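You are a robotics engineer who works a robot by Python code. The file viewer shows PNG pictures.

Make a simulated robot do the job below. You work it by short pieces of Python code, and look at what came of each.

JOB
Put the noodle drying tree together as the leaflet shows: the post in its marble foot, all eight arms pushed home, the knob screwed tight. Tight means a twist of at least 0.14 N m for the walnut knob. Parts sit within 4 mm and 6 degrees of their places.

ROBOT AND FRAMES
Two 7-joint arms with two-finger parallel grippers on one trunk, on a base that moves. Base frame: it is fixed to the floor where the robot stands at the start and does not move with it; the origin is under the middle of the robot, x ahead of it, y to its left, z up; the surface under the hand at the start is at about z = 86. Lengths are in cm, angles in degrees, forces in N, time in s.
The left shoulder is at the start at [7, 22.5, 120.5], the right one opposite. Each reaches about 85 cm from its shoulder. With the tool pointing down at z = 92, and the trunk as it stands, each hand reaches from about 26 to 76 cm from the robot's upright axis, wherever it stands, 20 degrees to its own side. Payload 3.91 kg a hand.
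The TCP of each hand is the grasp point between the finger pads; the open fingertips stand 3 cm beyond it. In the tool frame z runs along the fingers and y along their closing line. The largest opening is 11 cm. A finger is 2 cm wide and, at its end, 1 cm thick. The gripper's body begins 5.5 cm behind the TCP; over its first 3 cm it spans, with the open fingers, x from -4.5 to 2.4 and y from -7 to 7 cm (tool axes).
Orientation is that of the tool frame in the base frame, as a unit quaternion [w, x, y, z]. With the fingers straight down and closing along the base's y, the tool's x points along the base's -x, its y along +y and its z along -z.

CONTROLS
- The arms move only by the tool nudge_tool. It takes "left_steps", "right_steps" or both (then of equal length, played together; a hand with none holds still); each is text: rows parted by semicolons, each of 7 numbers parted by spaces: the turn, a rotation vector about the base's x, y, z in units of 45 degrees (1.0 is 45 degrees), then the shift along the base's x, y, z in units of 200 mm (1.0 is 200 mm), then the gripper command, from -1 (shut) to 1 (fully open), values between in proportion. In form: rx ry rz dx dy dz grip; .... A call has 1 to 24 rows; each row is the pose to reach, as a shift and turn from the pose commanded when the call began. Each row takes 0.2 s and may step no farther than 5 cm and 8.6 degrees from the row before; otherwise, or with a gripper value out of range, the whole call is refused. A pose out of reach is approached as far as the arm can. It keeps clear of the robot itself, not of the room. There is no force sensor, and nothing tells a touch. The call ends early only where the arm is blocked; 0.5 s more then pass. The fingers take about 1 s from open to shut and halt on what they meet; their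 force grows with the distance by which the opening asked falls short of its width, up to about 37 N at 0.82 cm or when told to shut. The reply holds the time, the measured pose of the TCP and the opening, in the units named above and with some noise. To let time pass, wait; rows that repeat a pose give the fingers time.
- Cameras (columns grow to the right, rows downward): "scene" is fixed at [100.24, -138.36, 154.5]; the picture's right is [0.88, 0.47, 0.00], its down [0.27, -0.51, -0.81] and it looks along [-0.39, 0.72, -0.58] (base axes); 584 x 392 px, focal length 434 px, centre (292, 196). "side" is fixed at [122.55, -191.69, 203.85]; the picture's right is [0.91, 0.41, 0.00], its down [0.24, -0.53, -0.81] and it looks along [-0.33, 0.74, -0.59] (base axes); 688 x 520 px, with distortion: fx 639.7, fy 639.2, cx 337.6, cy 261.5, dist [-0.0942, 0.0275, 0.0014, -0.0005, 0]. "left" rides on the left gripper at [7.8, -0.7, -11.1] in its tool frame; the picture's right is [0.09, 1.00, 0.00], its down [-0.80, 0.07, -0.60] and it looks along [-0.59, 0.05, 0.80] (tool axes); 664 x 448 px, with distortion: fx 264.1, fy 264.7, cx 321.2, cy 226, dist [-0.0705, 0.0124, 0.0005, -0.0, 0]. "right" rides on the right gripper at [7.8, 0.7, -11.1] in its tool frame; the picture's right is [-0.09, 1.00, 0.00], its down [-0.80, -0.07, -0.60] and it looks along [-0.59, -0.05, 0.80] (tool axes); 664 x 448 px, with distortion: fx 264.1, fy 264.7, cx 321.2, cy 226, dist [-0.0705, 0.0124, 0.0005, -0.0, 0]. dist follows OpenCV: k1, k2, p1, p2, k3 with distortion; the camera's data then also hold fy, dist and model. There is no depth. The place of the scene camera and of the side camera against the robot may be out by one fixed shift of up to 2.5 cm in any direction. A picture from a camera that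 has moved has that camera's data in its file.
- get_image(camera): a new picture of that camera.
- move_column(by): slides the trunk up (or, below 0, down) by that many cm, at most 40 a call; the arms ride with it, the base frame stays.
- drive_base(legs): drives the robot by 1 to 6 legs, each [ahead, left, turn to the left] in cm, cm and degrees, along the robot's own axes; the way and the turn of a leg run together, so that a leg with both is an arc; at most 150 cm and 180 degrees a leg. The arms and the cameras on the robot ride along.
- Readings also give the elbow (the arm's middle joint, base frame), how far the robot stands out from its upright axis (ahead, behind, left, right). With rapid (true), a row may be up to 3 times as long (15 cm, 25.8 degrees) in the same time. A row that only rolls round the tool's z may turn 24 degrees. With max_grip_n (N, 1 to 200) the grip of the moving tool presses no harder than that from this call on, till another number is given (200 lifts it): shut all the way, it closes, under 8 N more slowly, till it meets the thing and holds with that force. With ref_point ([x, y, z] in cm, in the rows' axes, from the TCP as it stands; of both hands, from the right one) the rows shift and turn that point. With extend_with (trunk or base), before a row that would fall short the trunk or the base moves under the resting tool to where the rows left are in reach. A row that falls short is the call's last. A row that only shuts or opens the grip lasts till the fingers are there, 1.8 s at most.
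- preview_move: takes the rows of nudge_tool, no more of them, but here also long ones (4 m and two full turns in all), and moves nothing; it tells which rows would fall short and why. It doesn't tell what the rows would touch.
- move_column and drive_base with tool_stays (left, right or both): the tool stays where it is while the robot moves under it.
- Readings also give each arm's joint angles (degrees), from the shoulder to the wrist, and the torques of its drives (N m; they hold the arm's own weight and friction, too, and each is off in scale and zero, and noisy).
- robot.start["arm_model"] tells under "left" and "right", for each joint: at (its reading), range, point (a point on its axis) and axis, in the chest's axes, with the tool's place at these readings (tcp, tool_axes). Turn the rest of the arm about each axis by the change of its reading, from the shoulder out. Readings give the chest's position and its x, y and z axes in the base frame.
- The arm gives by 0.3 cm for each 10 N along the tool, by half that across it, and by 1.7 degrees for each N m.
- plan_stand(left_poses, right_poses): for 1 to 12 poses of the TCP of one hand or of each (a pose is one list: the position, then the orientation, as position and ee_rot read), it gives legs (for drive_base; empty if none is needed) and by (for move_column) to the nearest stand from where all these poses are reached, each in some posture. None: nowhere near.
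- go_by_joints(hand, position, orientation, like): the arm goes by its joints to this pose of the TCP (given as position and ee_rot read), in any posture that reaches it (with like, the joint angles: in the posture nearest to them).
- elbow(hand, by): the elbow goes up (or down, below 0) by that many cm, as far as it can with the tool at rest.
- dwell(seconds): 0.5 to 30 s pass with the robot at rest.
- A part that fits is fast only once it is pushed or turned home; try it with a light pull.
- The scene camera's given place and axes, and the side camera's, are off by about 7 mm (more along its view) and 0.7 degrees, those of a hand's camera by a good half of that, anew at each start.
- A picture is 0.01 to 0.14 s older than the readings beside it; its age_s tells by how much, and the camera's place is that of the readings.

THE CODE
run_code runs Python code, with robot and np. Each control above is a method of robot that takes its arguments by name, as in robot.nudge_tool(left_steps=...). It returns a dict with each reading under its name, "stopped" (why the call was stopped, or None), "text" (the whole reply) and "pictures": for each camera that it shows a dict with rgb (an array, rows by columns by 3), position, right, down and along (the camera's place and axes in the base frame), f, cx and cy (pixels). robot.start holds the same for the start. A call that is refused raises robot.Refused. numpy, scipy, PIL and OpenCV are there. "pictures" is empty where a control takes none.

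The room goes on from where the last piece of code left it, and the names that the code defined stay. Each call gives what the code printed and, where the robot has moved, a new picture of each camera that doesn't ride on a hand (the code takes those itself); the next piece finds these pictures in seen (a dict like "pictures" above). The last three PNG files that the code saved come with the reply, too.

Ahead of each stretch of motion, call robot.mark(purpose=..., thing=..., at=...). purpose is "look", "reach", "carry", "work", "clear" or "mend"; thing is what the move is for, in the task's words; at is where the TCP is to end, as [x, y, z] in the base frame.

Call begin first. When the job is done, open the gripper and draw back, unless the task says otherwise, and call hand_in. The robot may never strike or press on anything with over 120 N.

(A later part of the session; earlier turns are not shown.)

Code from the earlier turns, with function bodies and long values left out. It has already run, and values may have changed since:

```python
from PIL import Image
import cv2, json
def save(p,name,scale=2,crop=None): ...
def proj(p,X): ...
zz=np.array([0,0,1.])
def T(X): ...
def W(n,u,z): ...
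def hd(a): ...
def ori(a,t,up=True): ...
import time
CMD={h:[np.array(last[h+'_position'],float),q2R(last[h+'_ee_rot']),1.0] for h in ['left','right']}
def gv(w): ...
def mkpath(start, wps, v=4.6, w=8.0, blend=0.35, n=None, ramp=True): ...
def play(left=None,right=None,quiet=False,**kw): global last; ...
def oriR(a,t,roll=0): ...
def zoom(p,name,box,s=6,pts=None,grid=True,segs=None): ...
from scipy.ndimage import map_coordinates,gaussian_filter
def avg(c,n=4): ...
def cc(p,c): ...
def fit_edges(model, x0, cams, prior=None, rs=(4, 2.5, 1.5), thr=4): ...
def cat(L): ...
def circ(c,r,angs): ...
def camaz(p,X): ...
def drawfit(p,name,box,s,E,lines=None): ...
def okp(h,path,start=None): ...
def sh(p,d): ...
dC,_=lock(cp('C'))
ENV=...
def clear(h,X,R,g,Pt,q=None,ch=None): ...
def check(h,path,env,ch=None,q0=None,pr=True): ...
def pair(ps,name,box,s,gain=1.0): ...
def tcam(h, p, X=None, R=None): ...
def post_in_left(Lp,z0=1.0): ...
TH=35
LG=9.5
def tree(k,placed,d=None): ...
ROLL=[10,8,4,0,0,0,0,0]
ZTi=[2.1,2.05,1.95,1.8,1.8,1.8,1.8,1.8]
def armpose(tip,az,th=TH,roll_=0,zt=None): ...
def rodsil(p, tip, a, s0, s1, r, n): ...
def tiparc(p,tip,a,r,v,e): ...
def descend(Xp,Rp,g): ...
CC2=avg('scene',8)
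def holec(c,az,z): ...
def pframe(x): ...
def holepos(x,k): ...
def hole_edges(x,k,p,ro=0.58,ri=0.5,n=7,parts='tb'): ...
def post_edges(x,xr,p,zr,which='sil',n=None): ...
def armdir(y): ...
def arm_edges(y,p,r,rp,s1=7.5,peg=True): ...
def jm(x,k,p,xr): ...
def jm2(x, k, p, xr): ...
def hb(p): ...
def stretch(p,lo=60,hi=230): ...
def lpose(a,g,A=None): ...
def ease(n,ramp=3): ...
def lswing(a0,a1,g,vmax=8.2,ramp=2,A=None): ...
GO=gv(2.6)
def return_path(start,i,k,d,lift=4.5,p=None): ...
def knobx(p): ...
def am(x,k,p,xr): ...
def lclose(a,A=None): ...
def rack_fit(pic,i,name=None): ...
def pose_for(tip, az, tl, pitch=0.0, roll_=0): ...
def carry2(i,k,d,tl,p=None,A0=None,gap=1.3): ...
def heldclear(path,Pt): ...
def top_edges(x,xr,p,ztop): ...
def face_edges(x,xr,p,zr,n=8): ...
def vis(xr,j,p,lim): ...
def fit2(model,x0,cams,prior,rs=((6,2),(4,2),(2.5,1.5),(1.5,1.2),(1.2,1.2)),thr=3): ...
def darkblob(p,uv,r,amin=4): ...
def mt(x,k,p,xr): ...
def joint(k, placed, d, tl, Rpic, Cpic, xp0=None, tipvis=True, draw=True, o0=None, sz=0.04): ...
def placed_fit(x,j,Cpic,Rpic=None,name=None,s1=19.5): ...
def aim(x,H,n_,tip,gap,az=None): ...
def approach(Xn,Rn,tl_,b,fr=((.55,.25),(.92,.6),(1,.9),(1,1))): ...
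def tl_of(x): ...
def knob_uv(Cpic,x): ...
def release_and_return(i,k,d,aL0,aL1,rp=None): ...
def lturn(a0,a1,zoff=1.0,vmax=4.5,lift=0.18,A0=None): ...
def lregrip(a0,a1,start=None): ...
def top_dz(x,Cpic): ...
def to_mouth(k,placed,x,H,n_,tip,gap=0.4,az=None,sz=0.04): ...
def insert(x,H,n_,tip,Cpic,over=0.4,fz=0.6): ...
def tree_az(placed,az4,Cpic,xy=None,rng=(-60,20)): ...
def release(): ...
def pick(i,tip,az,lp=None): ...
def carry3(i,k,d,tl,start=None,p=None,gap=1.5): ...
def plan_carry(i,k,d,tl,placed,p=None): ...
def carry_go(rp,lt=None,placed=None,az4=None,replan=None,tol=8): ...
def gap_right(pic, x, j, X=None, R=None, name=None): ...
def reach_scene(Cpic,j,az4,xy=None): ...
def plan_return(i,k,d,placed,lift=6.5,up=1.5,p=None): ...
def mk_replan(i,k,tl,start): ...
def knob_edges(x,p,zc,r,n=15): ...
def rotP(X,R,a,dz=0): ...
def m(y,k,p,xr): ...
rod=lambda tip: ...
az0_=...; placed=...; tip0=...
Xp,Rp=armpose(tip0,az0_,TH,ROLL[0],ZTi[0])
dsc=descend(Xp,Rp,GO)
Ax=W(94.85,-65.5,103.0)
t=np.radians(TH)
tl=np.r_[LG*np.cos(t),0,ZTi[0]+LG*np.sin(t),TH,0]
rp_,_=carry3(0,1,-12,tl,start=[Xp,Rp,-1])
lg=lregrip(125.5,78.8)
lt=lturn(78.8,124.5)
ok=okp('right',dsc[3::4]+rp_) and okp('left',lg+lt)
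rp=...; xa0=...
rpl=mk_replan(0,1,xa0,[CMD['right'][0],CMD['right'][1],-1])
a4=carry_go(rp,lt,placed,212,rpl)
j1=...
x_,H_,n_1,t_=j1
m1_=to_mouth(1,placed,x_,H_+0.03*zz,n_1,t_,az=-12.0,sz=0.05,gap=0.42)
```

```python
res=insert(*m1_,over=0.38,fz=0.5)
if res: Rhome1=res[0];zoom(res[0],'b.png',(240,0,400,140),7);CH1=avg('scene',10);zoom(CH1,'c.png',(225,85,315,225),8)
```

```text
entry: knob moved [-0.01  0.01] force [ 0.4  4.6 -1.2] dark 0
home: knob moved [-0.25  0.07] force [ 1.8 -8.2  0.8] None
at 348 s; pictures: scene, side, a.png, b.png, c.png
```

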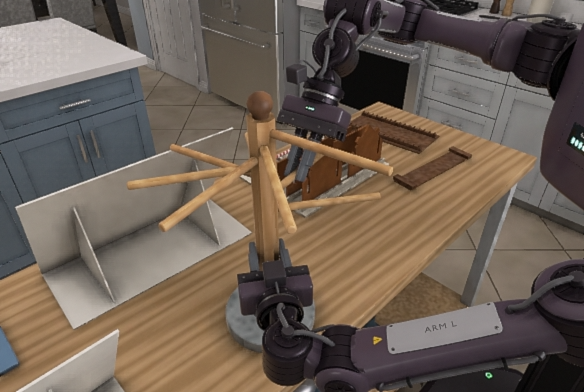

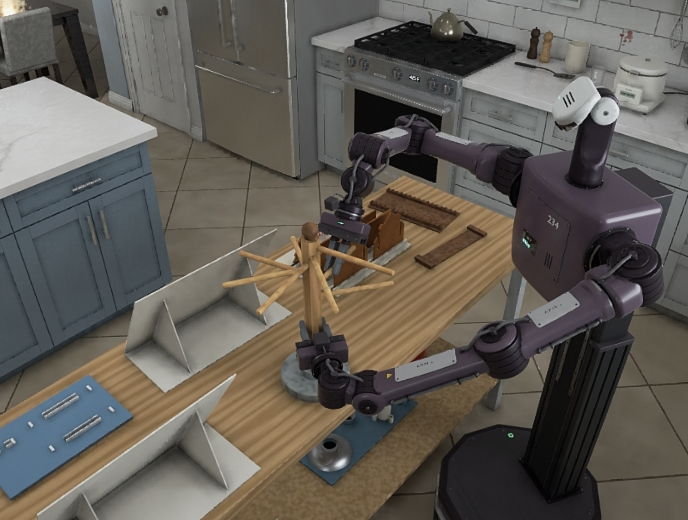

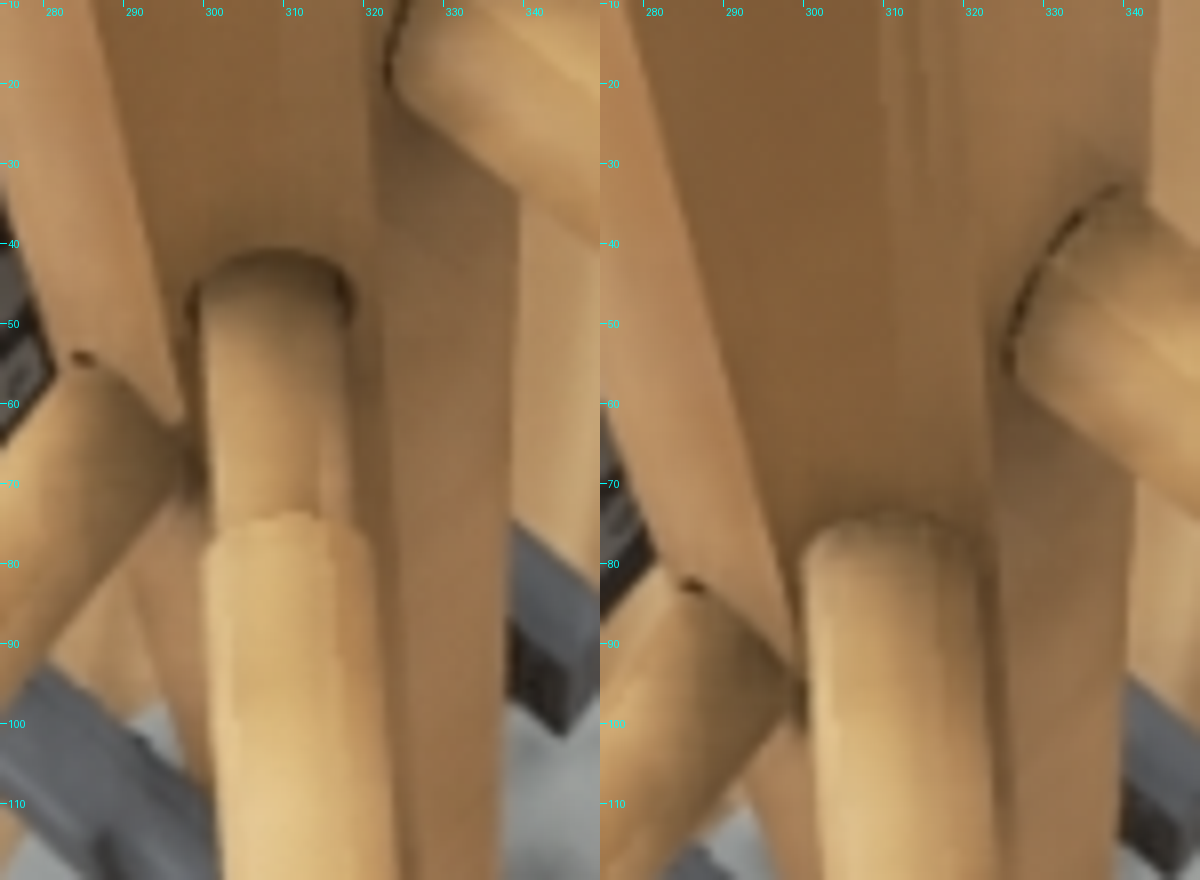

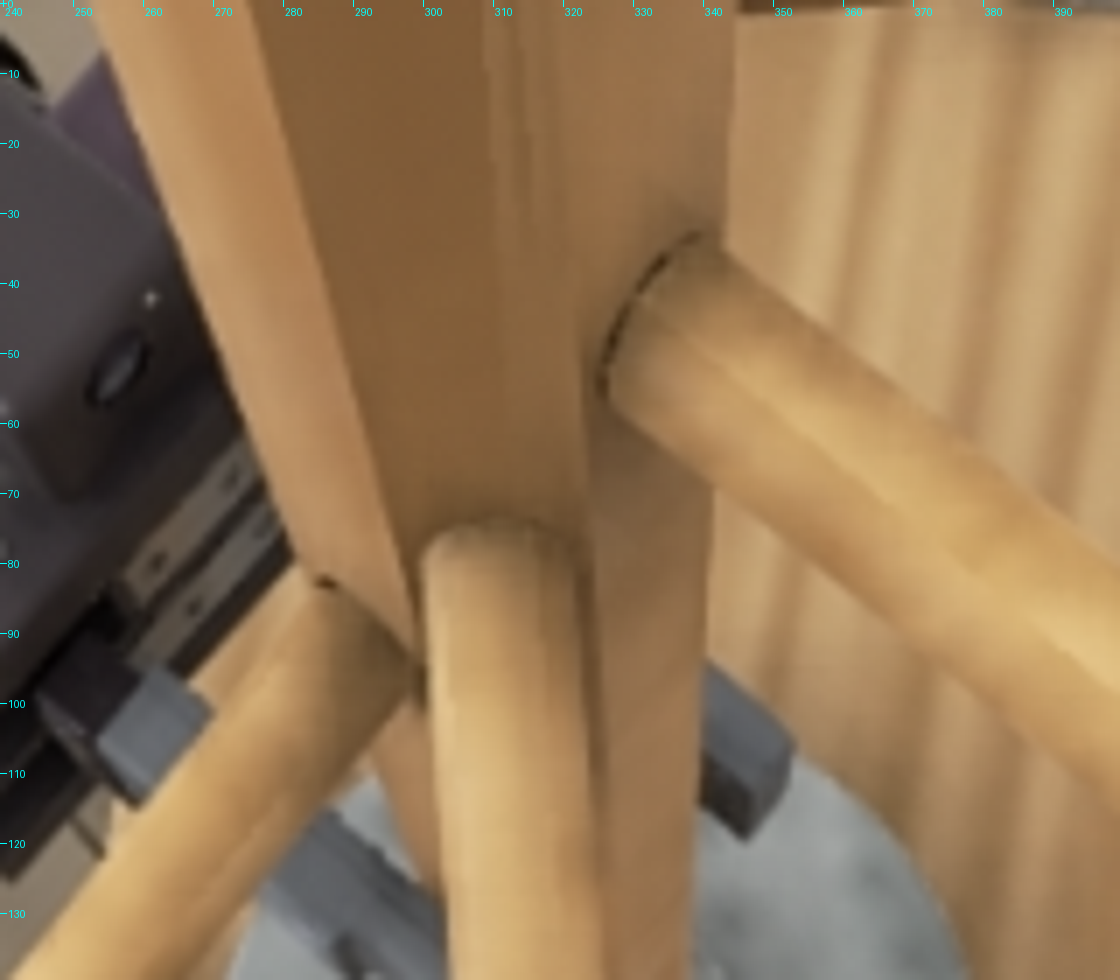

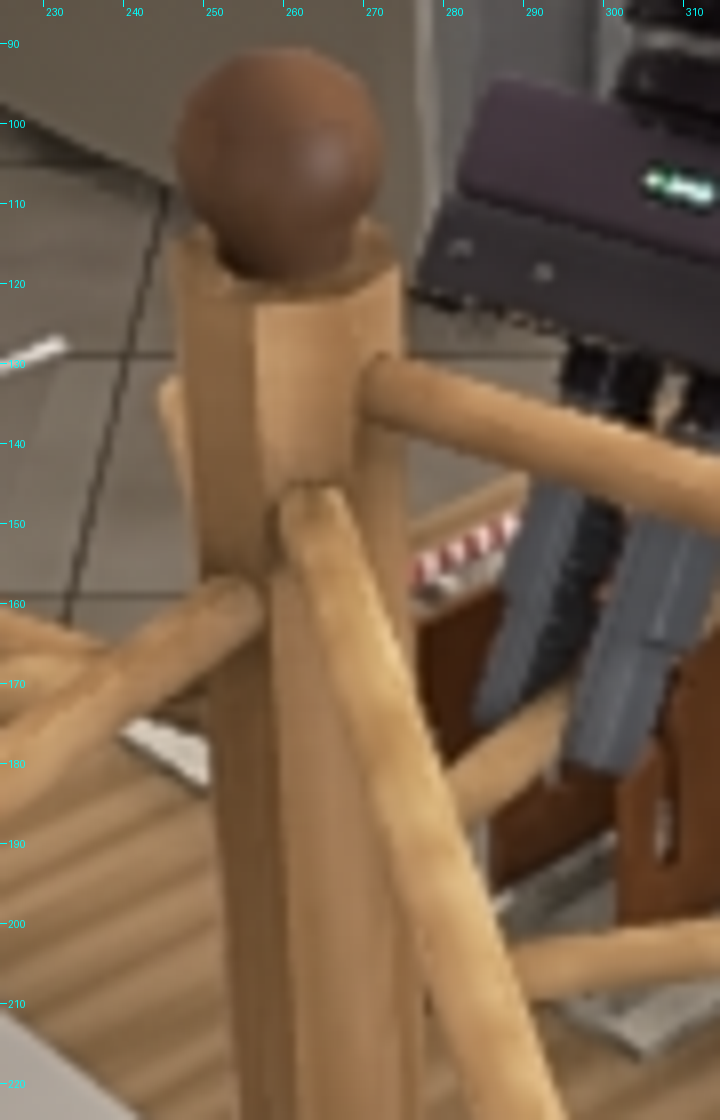

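```python
placed=[4,6,0,2,3,5,7,1];X,R,g=CMD['right'];X0=X-0.7*R[:,2]
wps=[(X-6.5*R[:,2],R,GO),(X-6.5*R[:,2]+W(0.6,-1.5,15),oriR(168,42),GO)]
p1=[(X0,R,GO)]+[(a,b,GO) for a,b,_ in mkpath([X0,R,GO],wps,v=4.2,w=8,blend=0.5)]
al=tree(1,placed,-12);print(T(p1[-1][0]),[round(float(clear('right',a,b,g_,al)[0]),1) for a,b,g_ in p1])
Xe=W(86,-36,132);Re=oriR(175,35);p2=[(a,b,gv(8)) for a,b,_ in mkpath(p1[-1],[(Xe,Re,GO)])]
print([round(float(clear('right',a,b,g_,al)[0]),1) for a,b,g_ in p2])
if okp('right',p1+p2):
    RK1=release();robot.mark(purpose='clear',thing='arm',at=p1[-1][0].tolist())
    r=play(right=p1);RT=avg('right',8);CT_=avg('scene',10);save(RT,'a.png',2,(60,0,600,300));zoom(RK1,'b.png',(270,10,360,120),6)
```

```text
[ 92.48 -54.35 136.11] [1.2, 1.2, 2.2, 5.8, 7.9, 7.4, 7.2, 7.4]
[9.0, 12.5, 16.4, 15.9, 16.6, 16.9]
right right hand would fall short: row 13, 14 (row 13: joint 1, 5 at its end (1 is at the shoulder); short by 2.4 cm and 1.0 degrees; another posture of the arm reaches the last pose; with extend_with the robot looks for a place from which the rows are in reach)
at 348 s; pictures: scene, side
```

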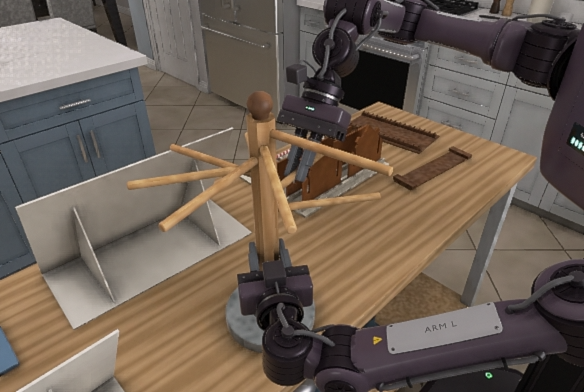

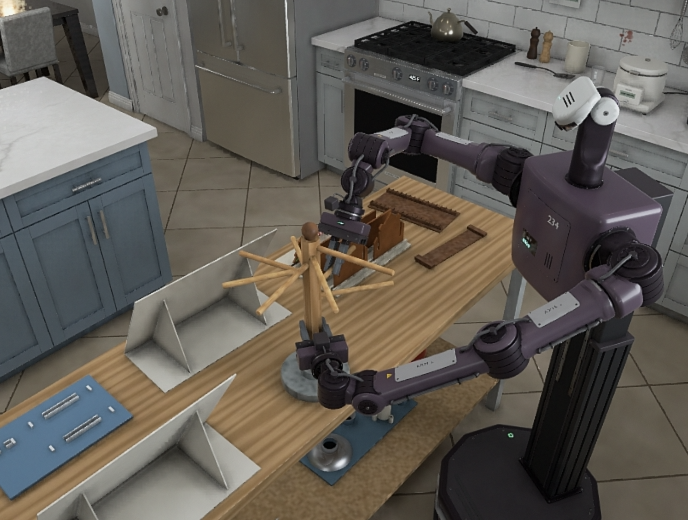

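```python
Xe=W(74,-42,132);Re=oriR(-150,45,10);p2=[(a,b,gv(8)) for a,b,_ in mkpath(p1[-1],[(Xe,Re,GO)])]
print([round(float(clear('right',a,b,g_,al)[0]),1) for a,b,g_ in p2])
if okp('right',p1+p2):
    RK1=release();robot.mark(purpose='clear',thing='arm',at=p1[-1][0].tolist())
    r=play(right=p1);RT=avg('right',8);CT_=avg('scene',10);save(RT,'a.png',2,(60,0,600,300));zoom(RK1,'b.png',(270,10,360,120),6)
```

```text
[8.4, 9.7, 12.0, 14.9, 15.9, 15.7, 15.8]
t 351.2 stopped None
  left T [ 95.53 -66.24 102.87] err [-0.15 -0.17 -0.17] rot err [ 0.06 -0.17  0.31] open 3.79 q [66, 1, -102, 24, 29, 69, 92] elbow [137. -56. 116.]
  right T [ 92.47 -54.33 136.09] err [-0.01  0.02 -0.02] rot err [ 0.33  0.14 -0.04] open 2.58 q [132, 55, -93, 97, -75, 24, -77] elbow [ 85. -12. 141.]
at 351 s; pictures: scene, side, a.png, b.png
```

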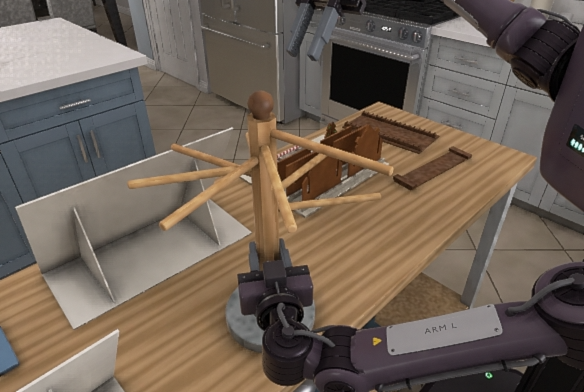

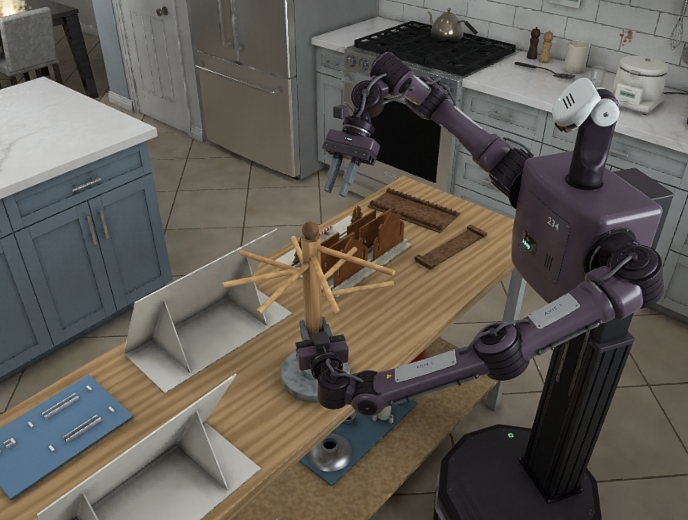

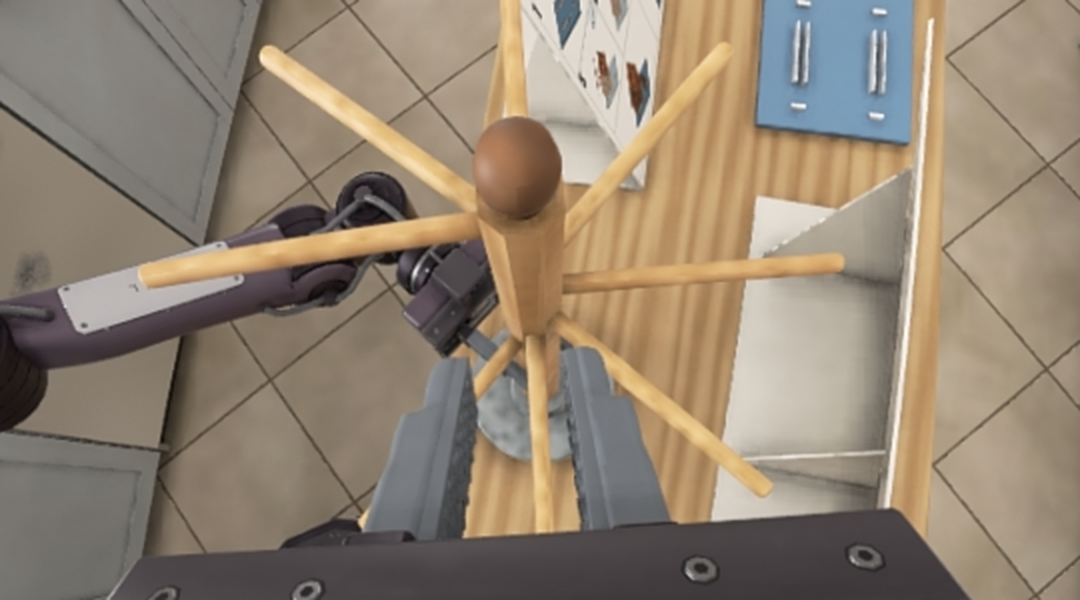

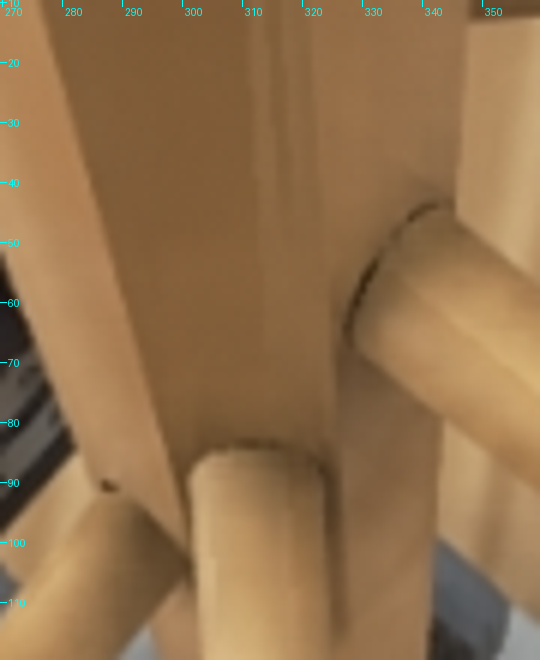

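```python
pT_=tcam('right',RT,*CMD['right'][:2]);pC_=sh(cc(CT_,'scene'),dC);xf=m1_[0]
ends={0:[2,3,4,6,7],1:[0,3,4,5,7]}
def mall(x,k,p,xr):
    P_=x[:6];o=W(*x[6:9]);L=[];q=dict(p)
    if k==0: q['position']=p['position']+o
    L+=knob_edges(P_,q,130.29,1.77,13)
    L+=post_edges(P_,xr[:6],q,(107,127.5) if k else (119,126),'sil',24 if k else 8)
    for j in range(8):
        H,n_,ax=holepos(P_,j);da,pt,ln=x[9+3*j:12+3*j];e=np.cross(n_,ax);a=-(n_+np.radians(da)*e+np.radians(pt)*ax);a/=np.linalg.norm(a);c=H-1.4*n_;tip=c+1.4*a
        s1={(0,5):15,(0,0):7,(0,1):14,(1,1):12,(1,2):0}.get((k,j),19.5)
        if s1==0: continue
        l,v,e2=rodsil(q,tip,a,5 if (k,j) not in ((0,5),(0,4),(1,3)) else 9,s1,0.616,16);L+=l
        if j in ends[k]: L+=[tiparc(q,tip-(2.8+ln)*a,-a,0.53,v,e2)]*2
    X_,T_=cat(L);return (X_-o if k==0 else X_),T_
x0=np.r_[xf[:6],-0.1,0.05,0.15,np.tile([-0.7,-1,17.45],8)];pr_=np.r_[.3,.3,.05,1,.5,.5,.25,.25,.2,np.tile([1,1,.4],8)]
t0=time.time();xF,sd,E,md=fit2(mall,x0,[pT_,pC_],pr_,rs=((4,3),(2.5,2),(1.5,1.3)));print(time.time()-t0,md,xF[:9].round(2))
for j in range(8): print(j,xF[9+3*j:12+3*j].round(2),sd[9+3*j:12+3*j].round(2))
drawfit(RT,'a.png',(110,0,510,280),3,E[:1]);drawfit(CT_,'b.png',(115,85,405,250),4,E[1:]);zoom(RT,'c.png',(285,85,360,185),9)
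```

```text
9.602675676345825 0.13585077685944702 [  94.69  -65.87    0.02 -146.78   -0.21   -0.07    0.02   -0.1     0.41]
0 [-1.26 -1.91 17.38] [0.59 0.22 0.06]
1 [ 0.59 -1.38 17.45] [0.52 0.25 0.4 ]
2 [-1.28 -1.32 17.52] [0.58 1.02 0.11]
3 [-1.13 -1.5  17.51] [0.54 0.11 0.04]
4 [-1.64 -1.21 17.44] [0.55 0.12 0.04]
5 [ 0.27 -1.04 17.1 ] [0.56 0.15 0.04]
6 [-1.62 -1.44 17.52] [0.54 0.18 0.06]
7 [-1.67 -1.67 17.53] [0.53 0.12 0.03]
at 351 s; pictures: a.png, b.png, c.png
```

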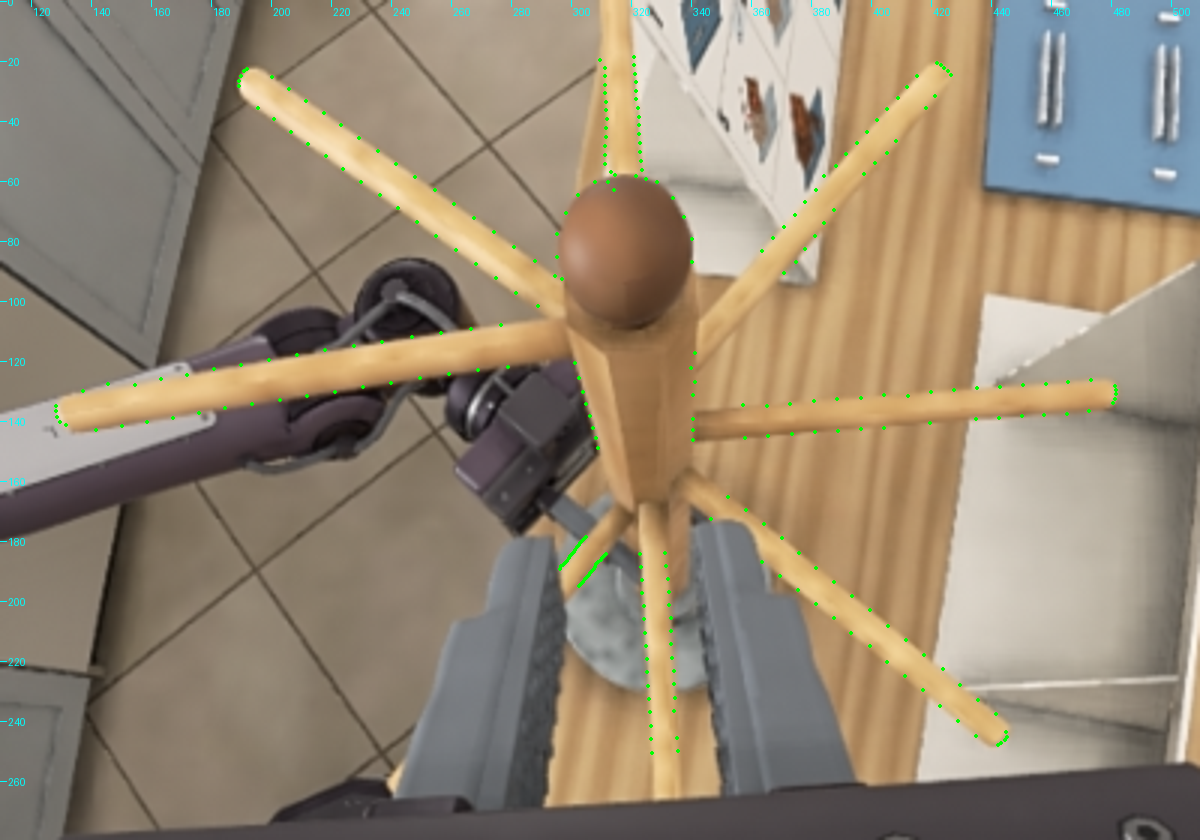

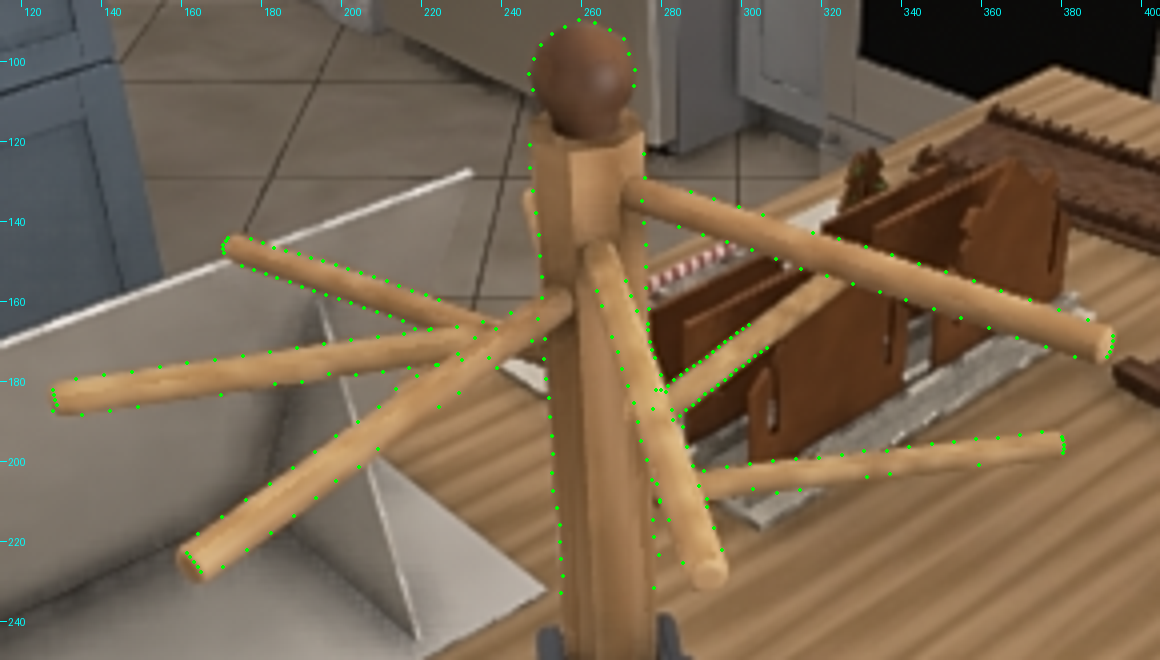

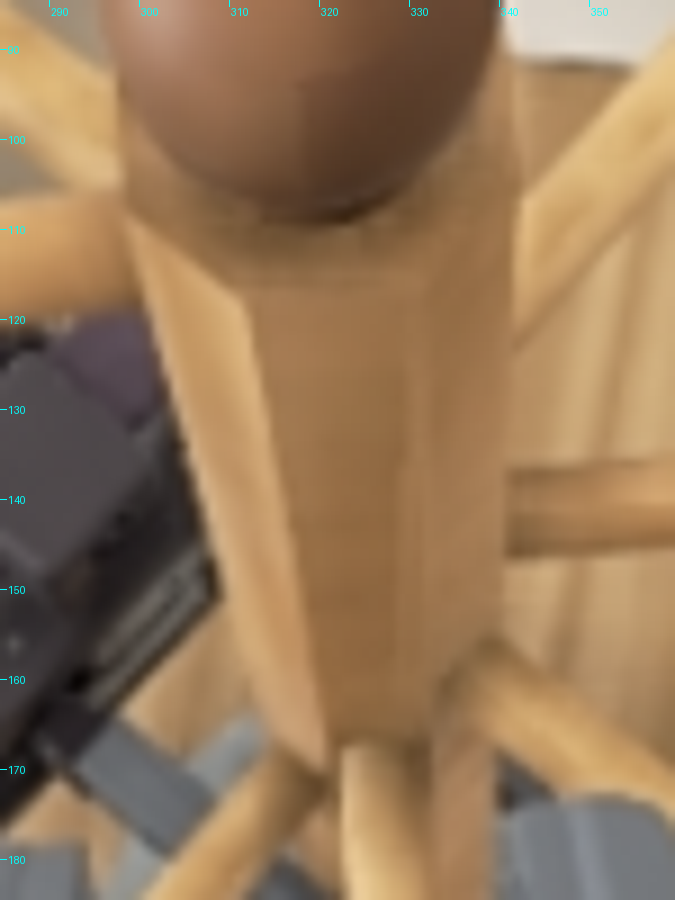

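```python
XL,RL,_=CMD['left'];G8=gv(8)
wps=[(XL-7*RL[:,2],RL,G8),(Ax+25*hd(104)+1*zz,ori(104+180,90,False),G8)]
lp=[(XL,RL,gv(4.6)),(XL,RL,G8),(XL,RL,G8),(XL,RL,G8)]+[(a,b,G8) for a,b,_ in mkpath([XL,RL,G8],wps,v=3.5,w=7,blend=0.5)]
env=dict(ENV);env['tree']=al;check('left',lp,env);print([round(float(clear('left',a,b,g_,al)[0]),1) for a,b,g_ in lp],T(lp[-1][0]))
p2=[(a,b,G8) for a,b,_ in mkpath(CMD['right'],[(Xe,Re,GO)],v=3.2,w=5.5)];print(len(lp),len(p2))
if okp('left',lp) and okp('right',p2):
    robot.mark(purpose='clear',thing='post',at=lp[-1][0].tolist())
    r=play(left=lp,right=p2)
    CE_=avg('scene',10);SE_=avg('side',8);LE_=avg('left',6);RE_=avg('right',6)
    zoom(CE_,'a.png',(115,80,405,370),4);save(LE_,'b.png',2);save(RE_,'c.png',2)
```

```text
Traceback (most recent call last):
  File "code11", line 37, in dp
    o,Rc_=ch;Ss=[sols(h,Rc_.T@(X-o),Rc_.T@R) for X,R,g in path]
                 ~~~~^^^^^^^^^^^^^^^^^^^^^^^
  File "code79", line 3, in sols
    Q,m,E=_sols(h,X,R)
          ~~~~~^^^^^^^
  File "code11", line 19, in sols
    f,ok,_,_,_=ev(R6[:,None]@M6[None])
               ~~^^^^^^^^^^^^^^^^^^^^^
  File "code11", line 15, in ev
    c=(D*D-L1*L1-L2*L2)/(2*L1*L2);ok=np.abs(c)<1;j4=np.arccos(np.clip(c,-1,1))+off
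                                                    ~~~~~~~~~~~~~~~~~~~~~~~~~~^~~~
ValueError: operands could not be broadcast together with shapes (115,47) (3,)
at 351 s; pictures: none, as the robot has not moved
```

```python
print({k_:round(float(min(clear('left',a,b,g_,e_)[0] for a,b,g_ in lp[2:])),1) for k_,e_ in env.items()});print([round(float(clear('left',a,b,g_,al)[0]),1) for a,b,g_ in lp],T(lp[-1][0]))
p2=[(a,b,G8) for a,b,_ in mkpath(CMD['right'],[(Xe,Re,GO)],v=3.2,w=5.5)];print(len(lp),len(p2))
if okp('left',lp) and okp('right',p2):
    robot.mark(purpose='clear',thing='post',at=lp[-1][0].tolist())
    r=play(left=lp,right=p2)
    CE_=avg('scene',10);SE_=avg('side',8);LE_=avg('left',6);RE_=avg('right',6)
    zoom(CE_,'a.png',(115,80,405,370),4);save(LE_,'b.png',2);save(RE_,'c.png',2)
```

```text
{'leaf1': 23.3, 'leaf2': 14.4, 'ginger': 30.6, 'table': 6.2, 'tree': 1.7}
[-0.0, 1.7, 1.7, 1.7, 1.7, 2.1, 4.4, 6.9, 10.0, 13.4, 17.0, 19.1, 19.1] [119.11 -71.55 104.  ]
13 10
t 354.9 stopped None
  left T [119.04 -71.42 104.07] err [-0.07  0.12  0.07] rot err [-0.07 -0.25 -0.24] open 8.02 q [81, 51, -126, 82, 43, 42, 89] elbow [162. -61. 124.]
  right T [ 74.09 -42.02 131.86] err [ 0.09 -0.02 -0.14] rot err [-0.16 -0.03  0.06] open 7.97 q [133, 81, -93, 101, -82, 4, -62] elbow [ 85.  -1. 133.]
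at 355 s; pictures: scene, side, a.png, b.png, c.png
```

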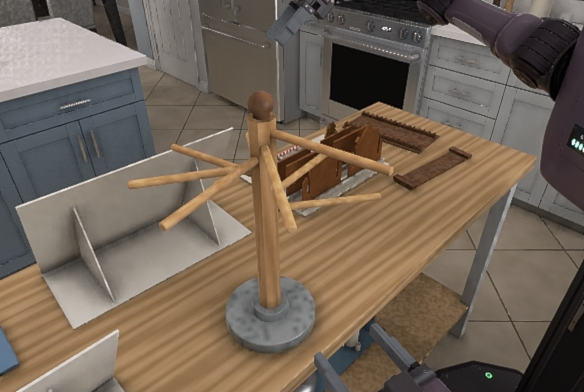

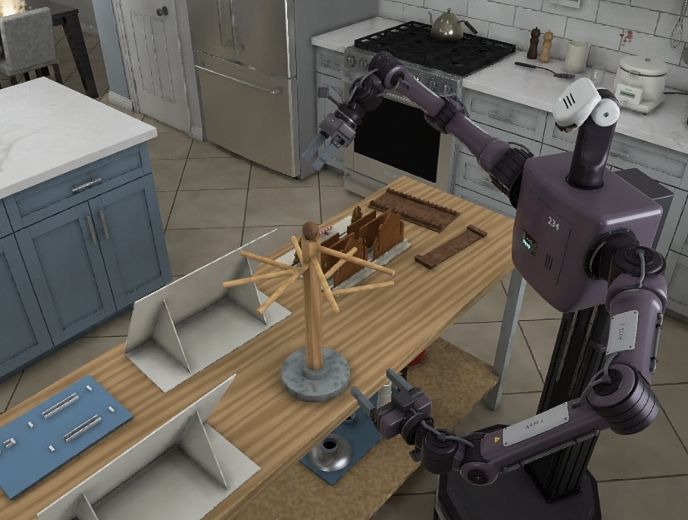

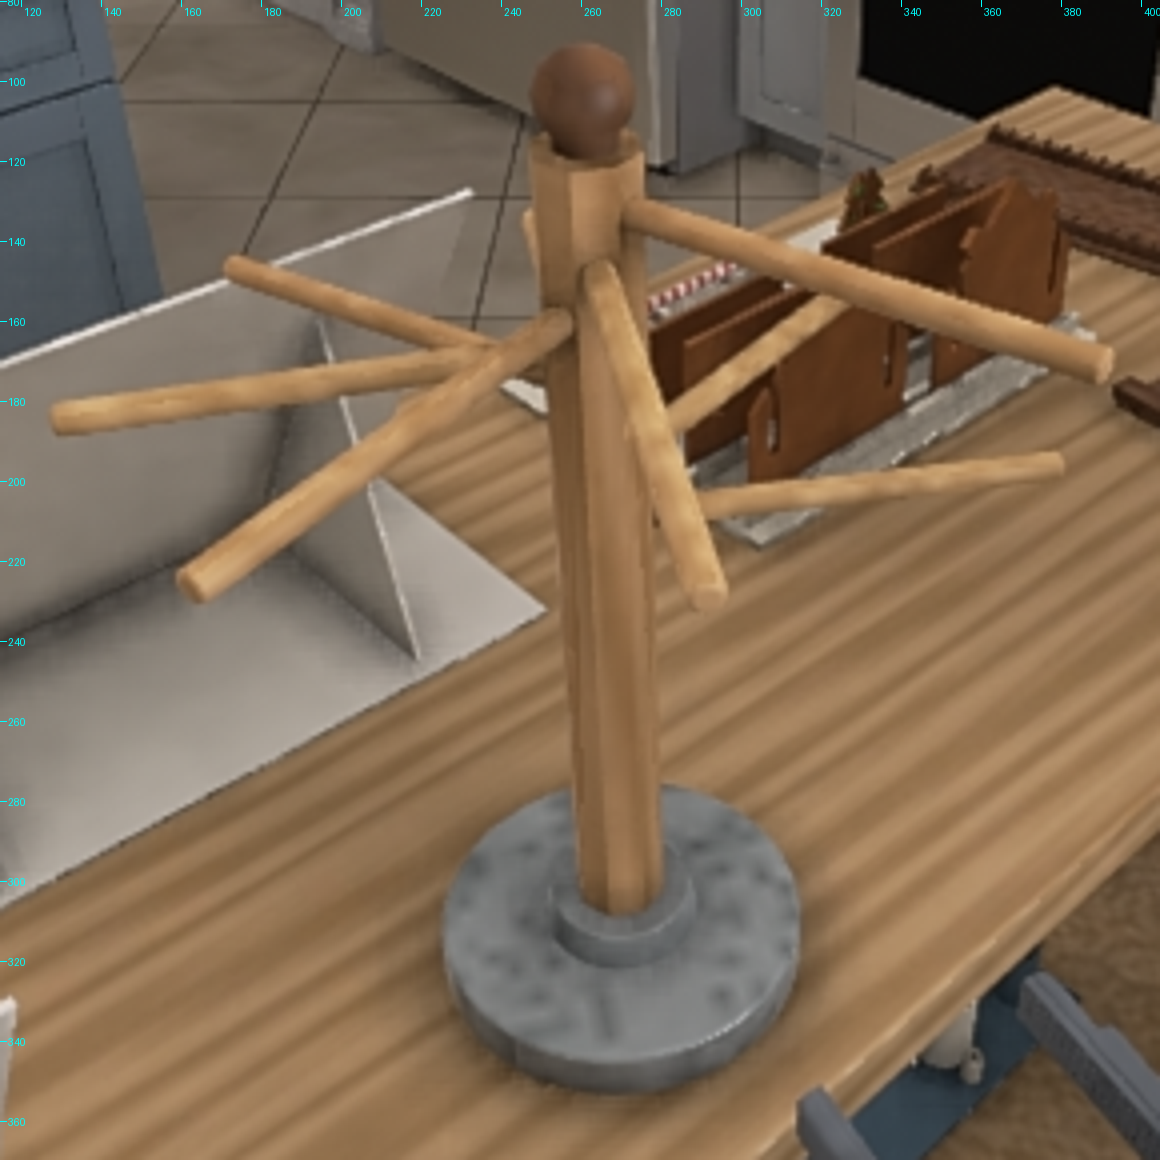

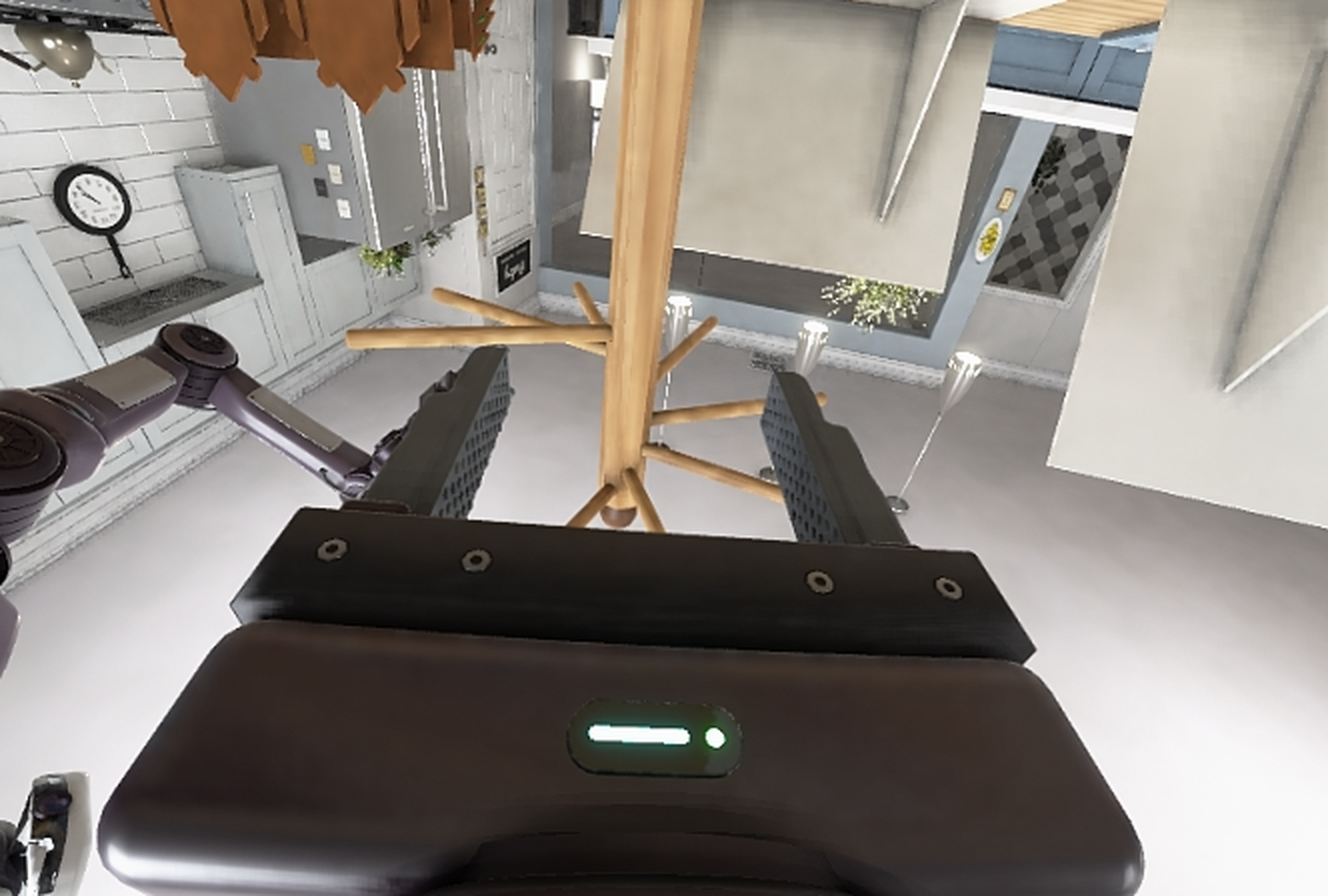

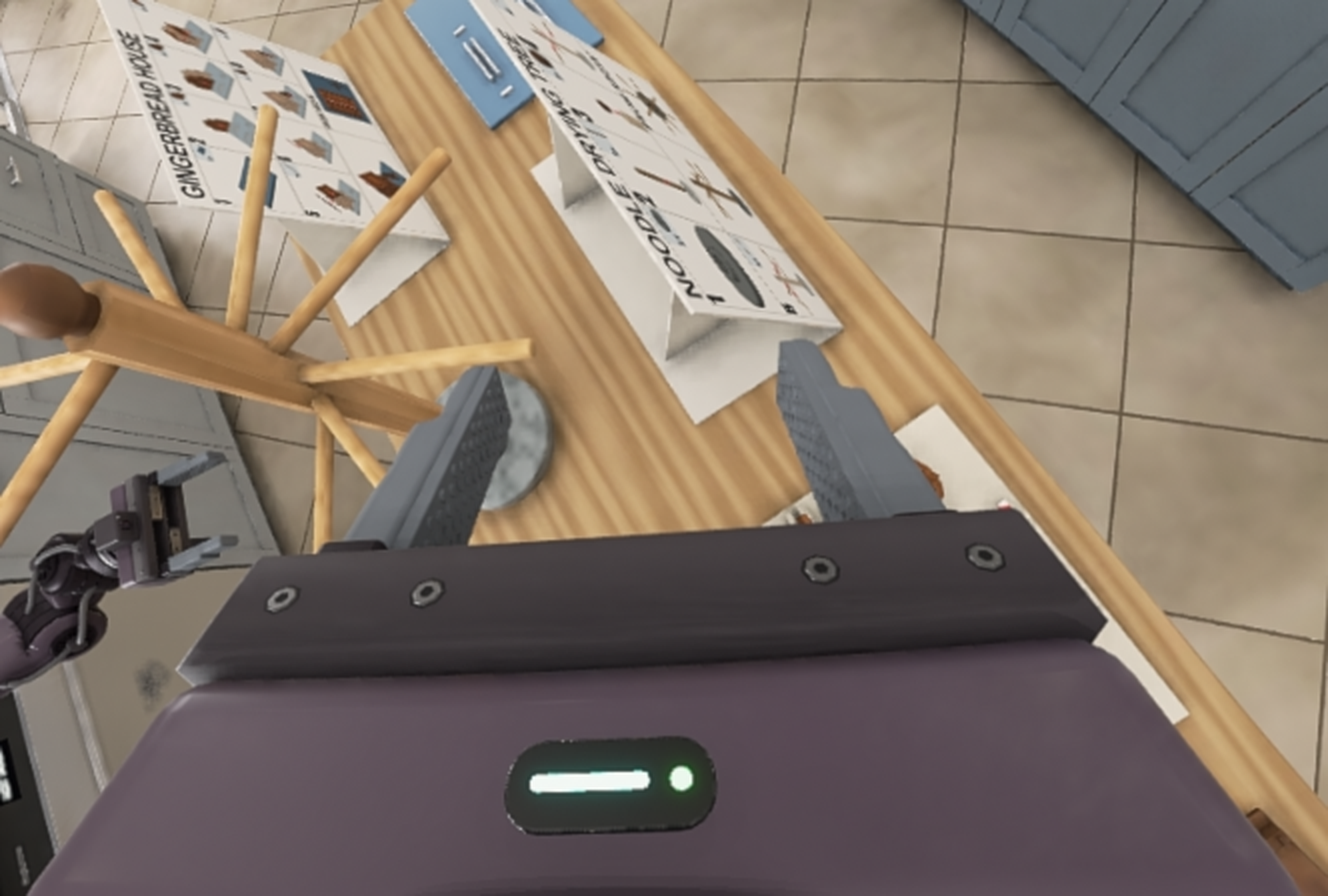

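```python
def height(Cp,xy,az):
    p=sh(cc(Cp,'scene'),dC)
    def m(x,k,p,xr):
        c=W(x[0],x[1],0);a=camaz(p,c);L=[circ(c+88.6*zz,x[2],a+np.linspace(-75,75,21)),circ(c+88.6*zz,x[2],a+np.r_[-150:-105:8,105:150:8])]
        return cat(L)
    f,_,_,md=fit_edges(m,np.r_[xy,8.6],[p],prior=np.r_[1,1,.3],rs=(4,2.5,1.5),thr=3)
    def m2(x,k,p,xr):
        P_=np.r_[f[0]+np.radians(x[1])*32,f[1]+np.radians(x[2])*32,x[0],az,x[1],x[2]];return cat(knob_edges(P_,p,130.29,1.77,17)+post_edges(P_,P_,p,(93,127),'sil',30))
    y,sd,E,md=fit_edges(m2,[-0.15,0,0],[p],prior=np.r_[.5,.3,.3],rs=(4,2.5,1.5),thr=3);return f.round(2).tolist(),y.round(2).tolist()
print('before arms',height(CC2,[95.8,-65.7],-1.25));print('now',height(CE_,[94.6,-65.8],213))
d=np.abs(gaussian_filter(np.asarray(CE_['rgb'],float)-CT_['rgb'],(0.7,0.7,0))).mean(2)
for j in (0,3,4,5,6,7):
    H,n_,ax=holepos(xF,j);u_,v_=np.round(proj(pC_,H+17.3*n_-0.4*zz)[0]).astype(int);a=np.float32(CT_['rgb'].mean(2)[v_-9:v_+10,u_-9:u_+10]);b=np.float32(CE_['rgb'].mean(2)[v_-9:v_+10,u_-9:u_+10])
    print(j,cv2.findTransformECC(a,b,np.eye(2,3,dtype=np.float32),cv2.MOTION_TRANSLATION)[1][:,2].round(2),end='; ')
s0=robot.start['pictures']['side'];pair([s0,SE_],'a.png',(0,160,520,520),1)
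im=Image.open('a.png');im.resize((im.width*3//2,im.height*3//2),Image.LANCZOS).save('a.png')
zoom(RE_,'b.png',(0,120,200,230),7);zoom(LE_,'c.png',(270,150,360,275),8)
```

```text
before arms ([95.72, -65.45, 8.56], [-0.02, 0.32, 0.08])
now ([94.52, -65.86, 8.51], [-0.22, -0.26, 0.4])
0 [-0.04  0.14]; 3 [-0.06  0.16]; 4 [ 0.24 -0.03]; 5 [0.09 0.31]; 6 [-0.08 -0.04]; 7 [-0.07  0.22];
at 355 s; pictures: a.png, b.png, c.png
```

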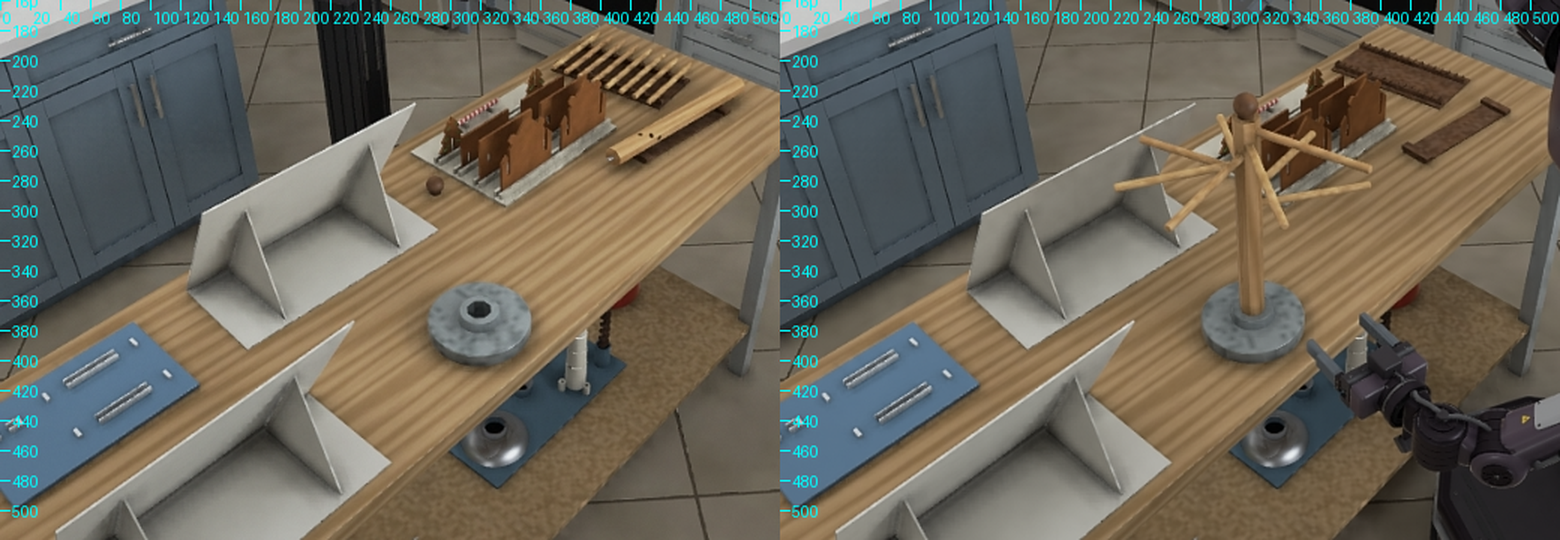

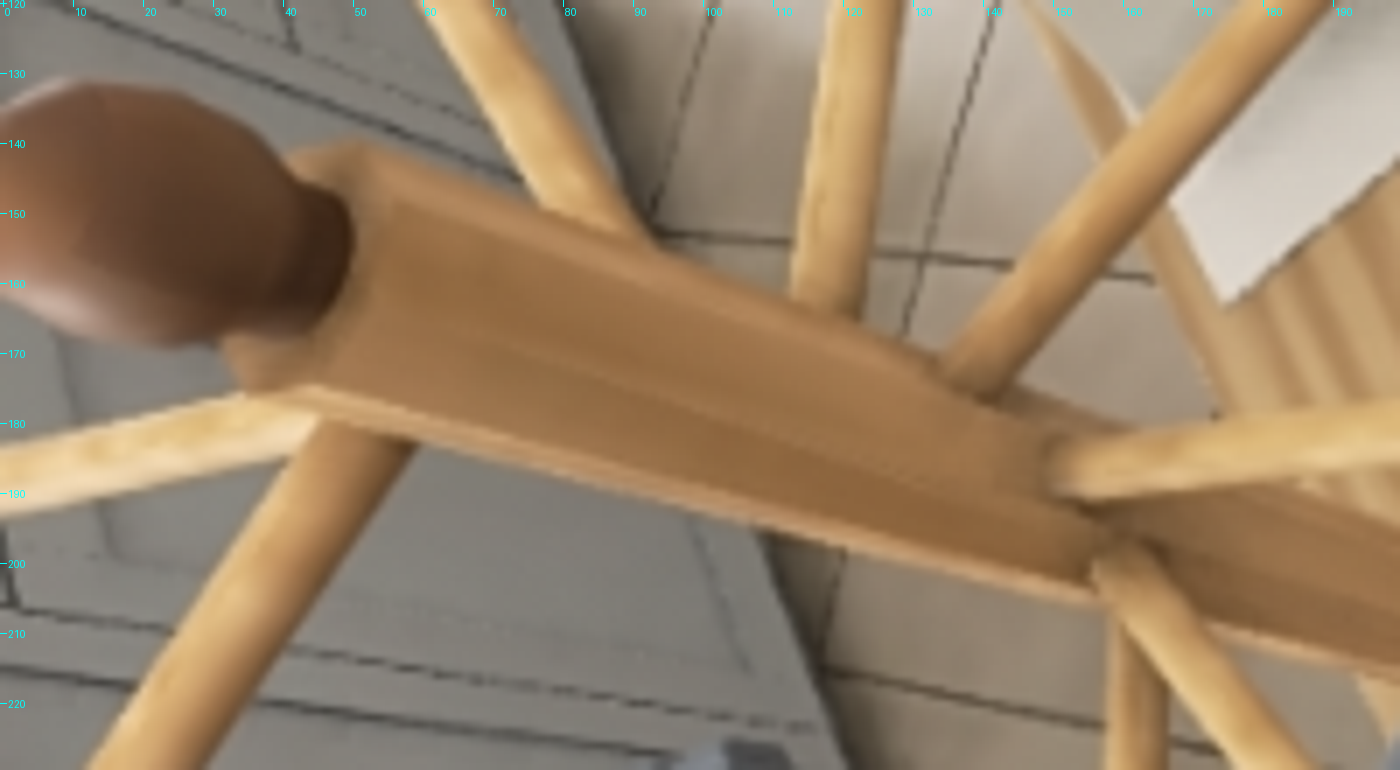

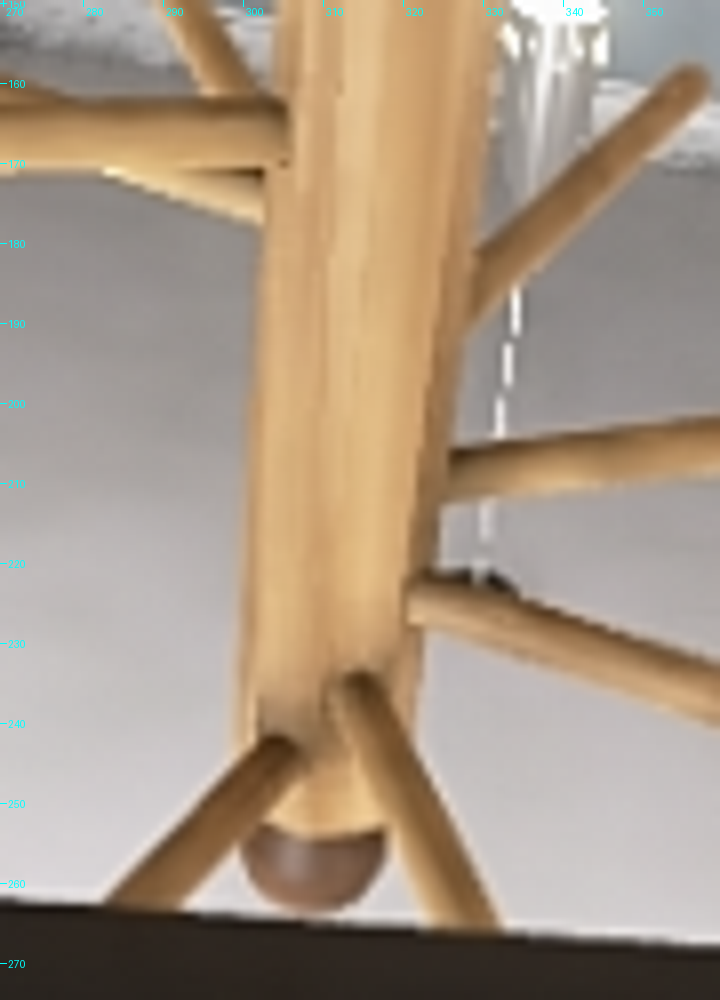

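Request:
hand_in()

```text
Handed in.
```

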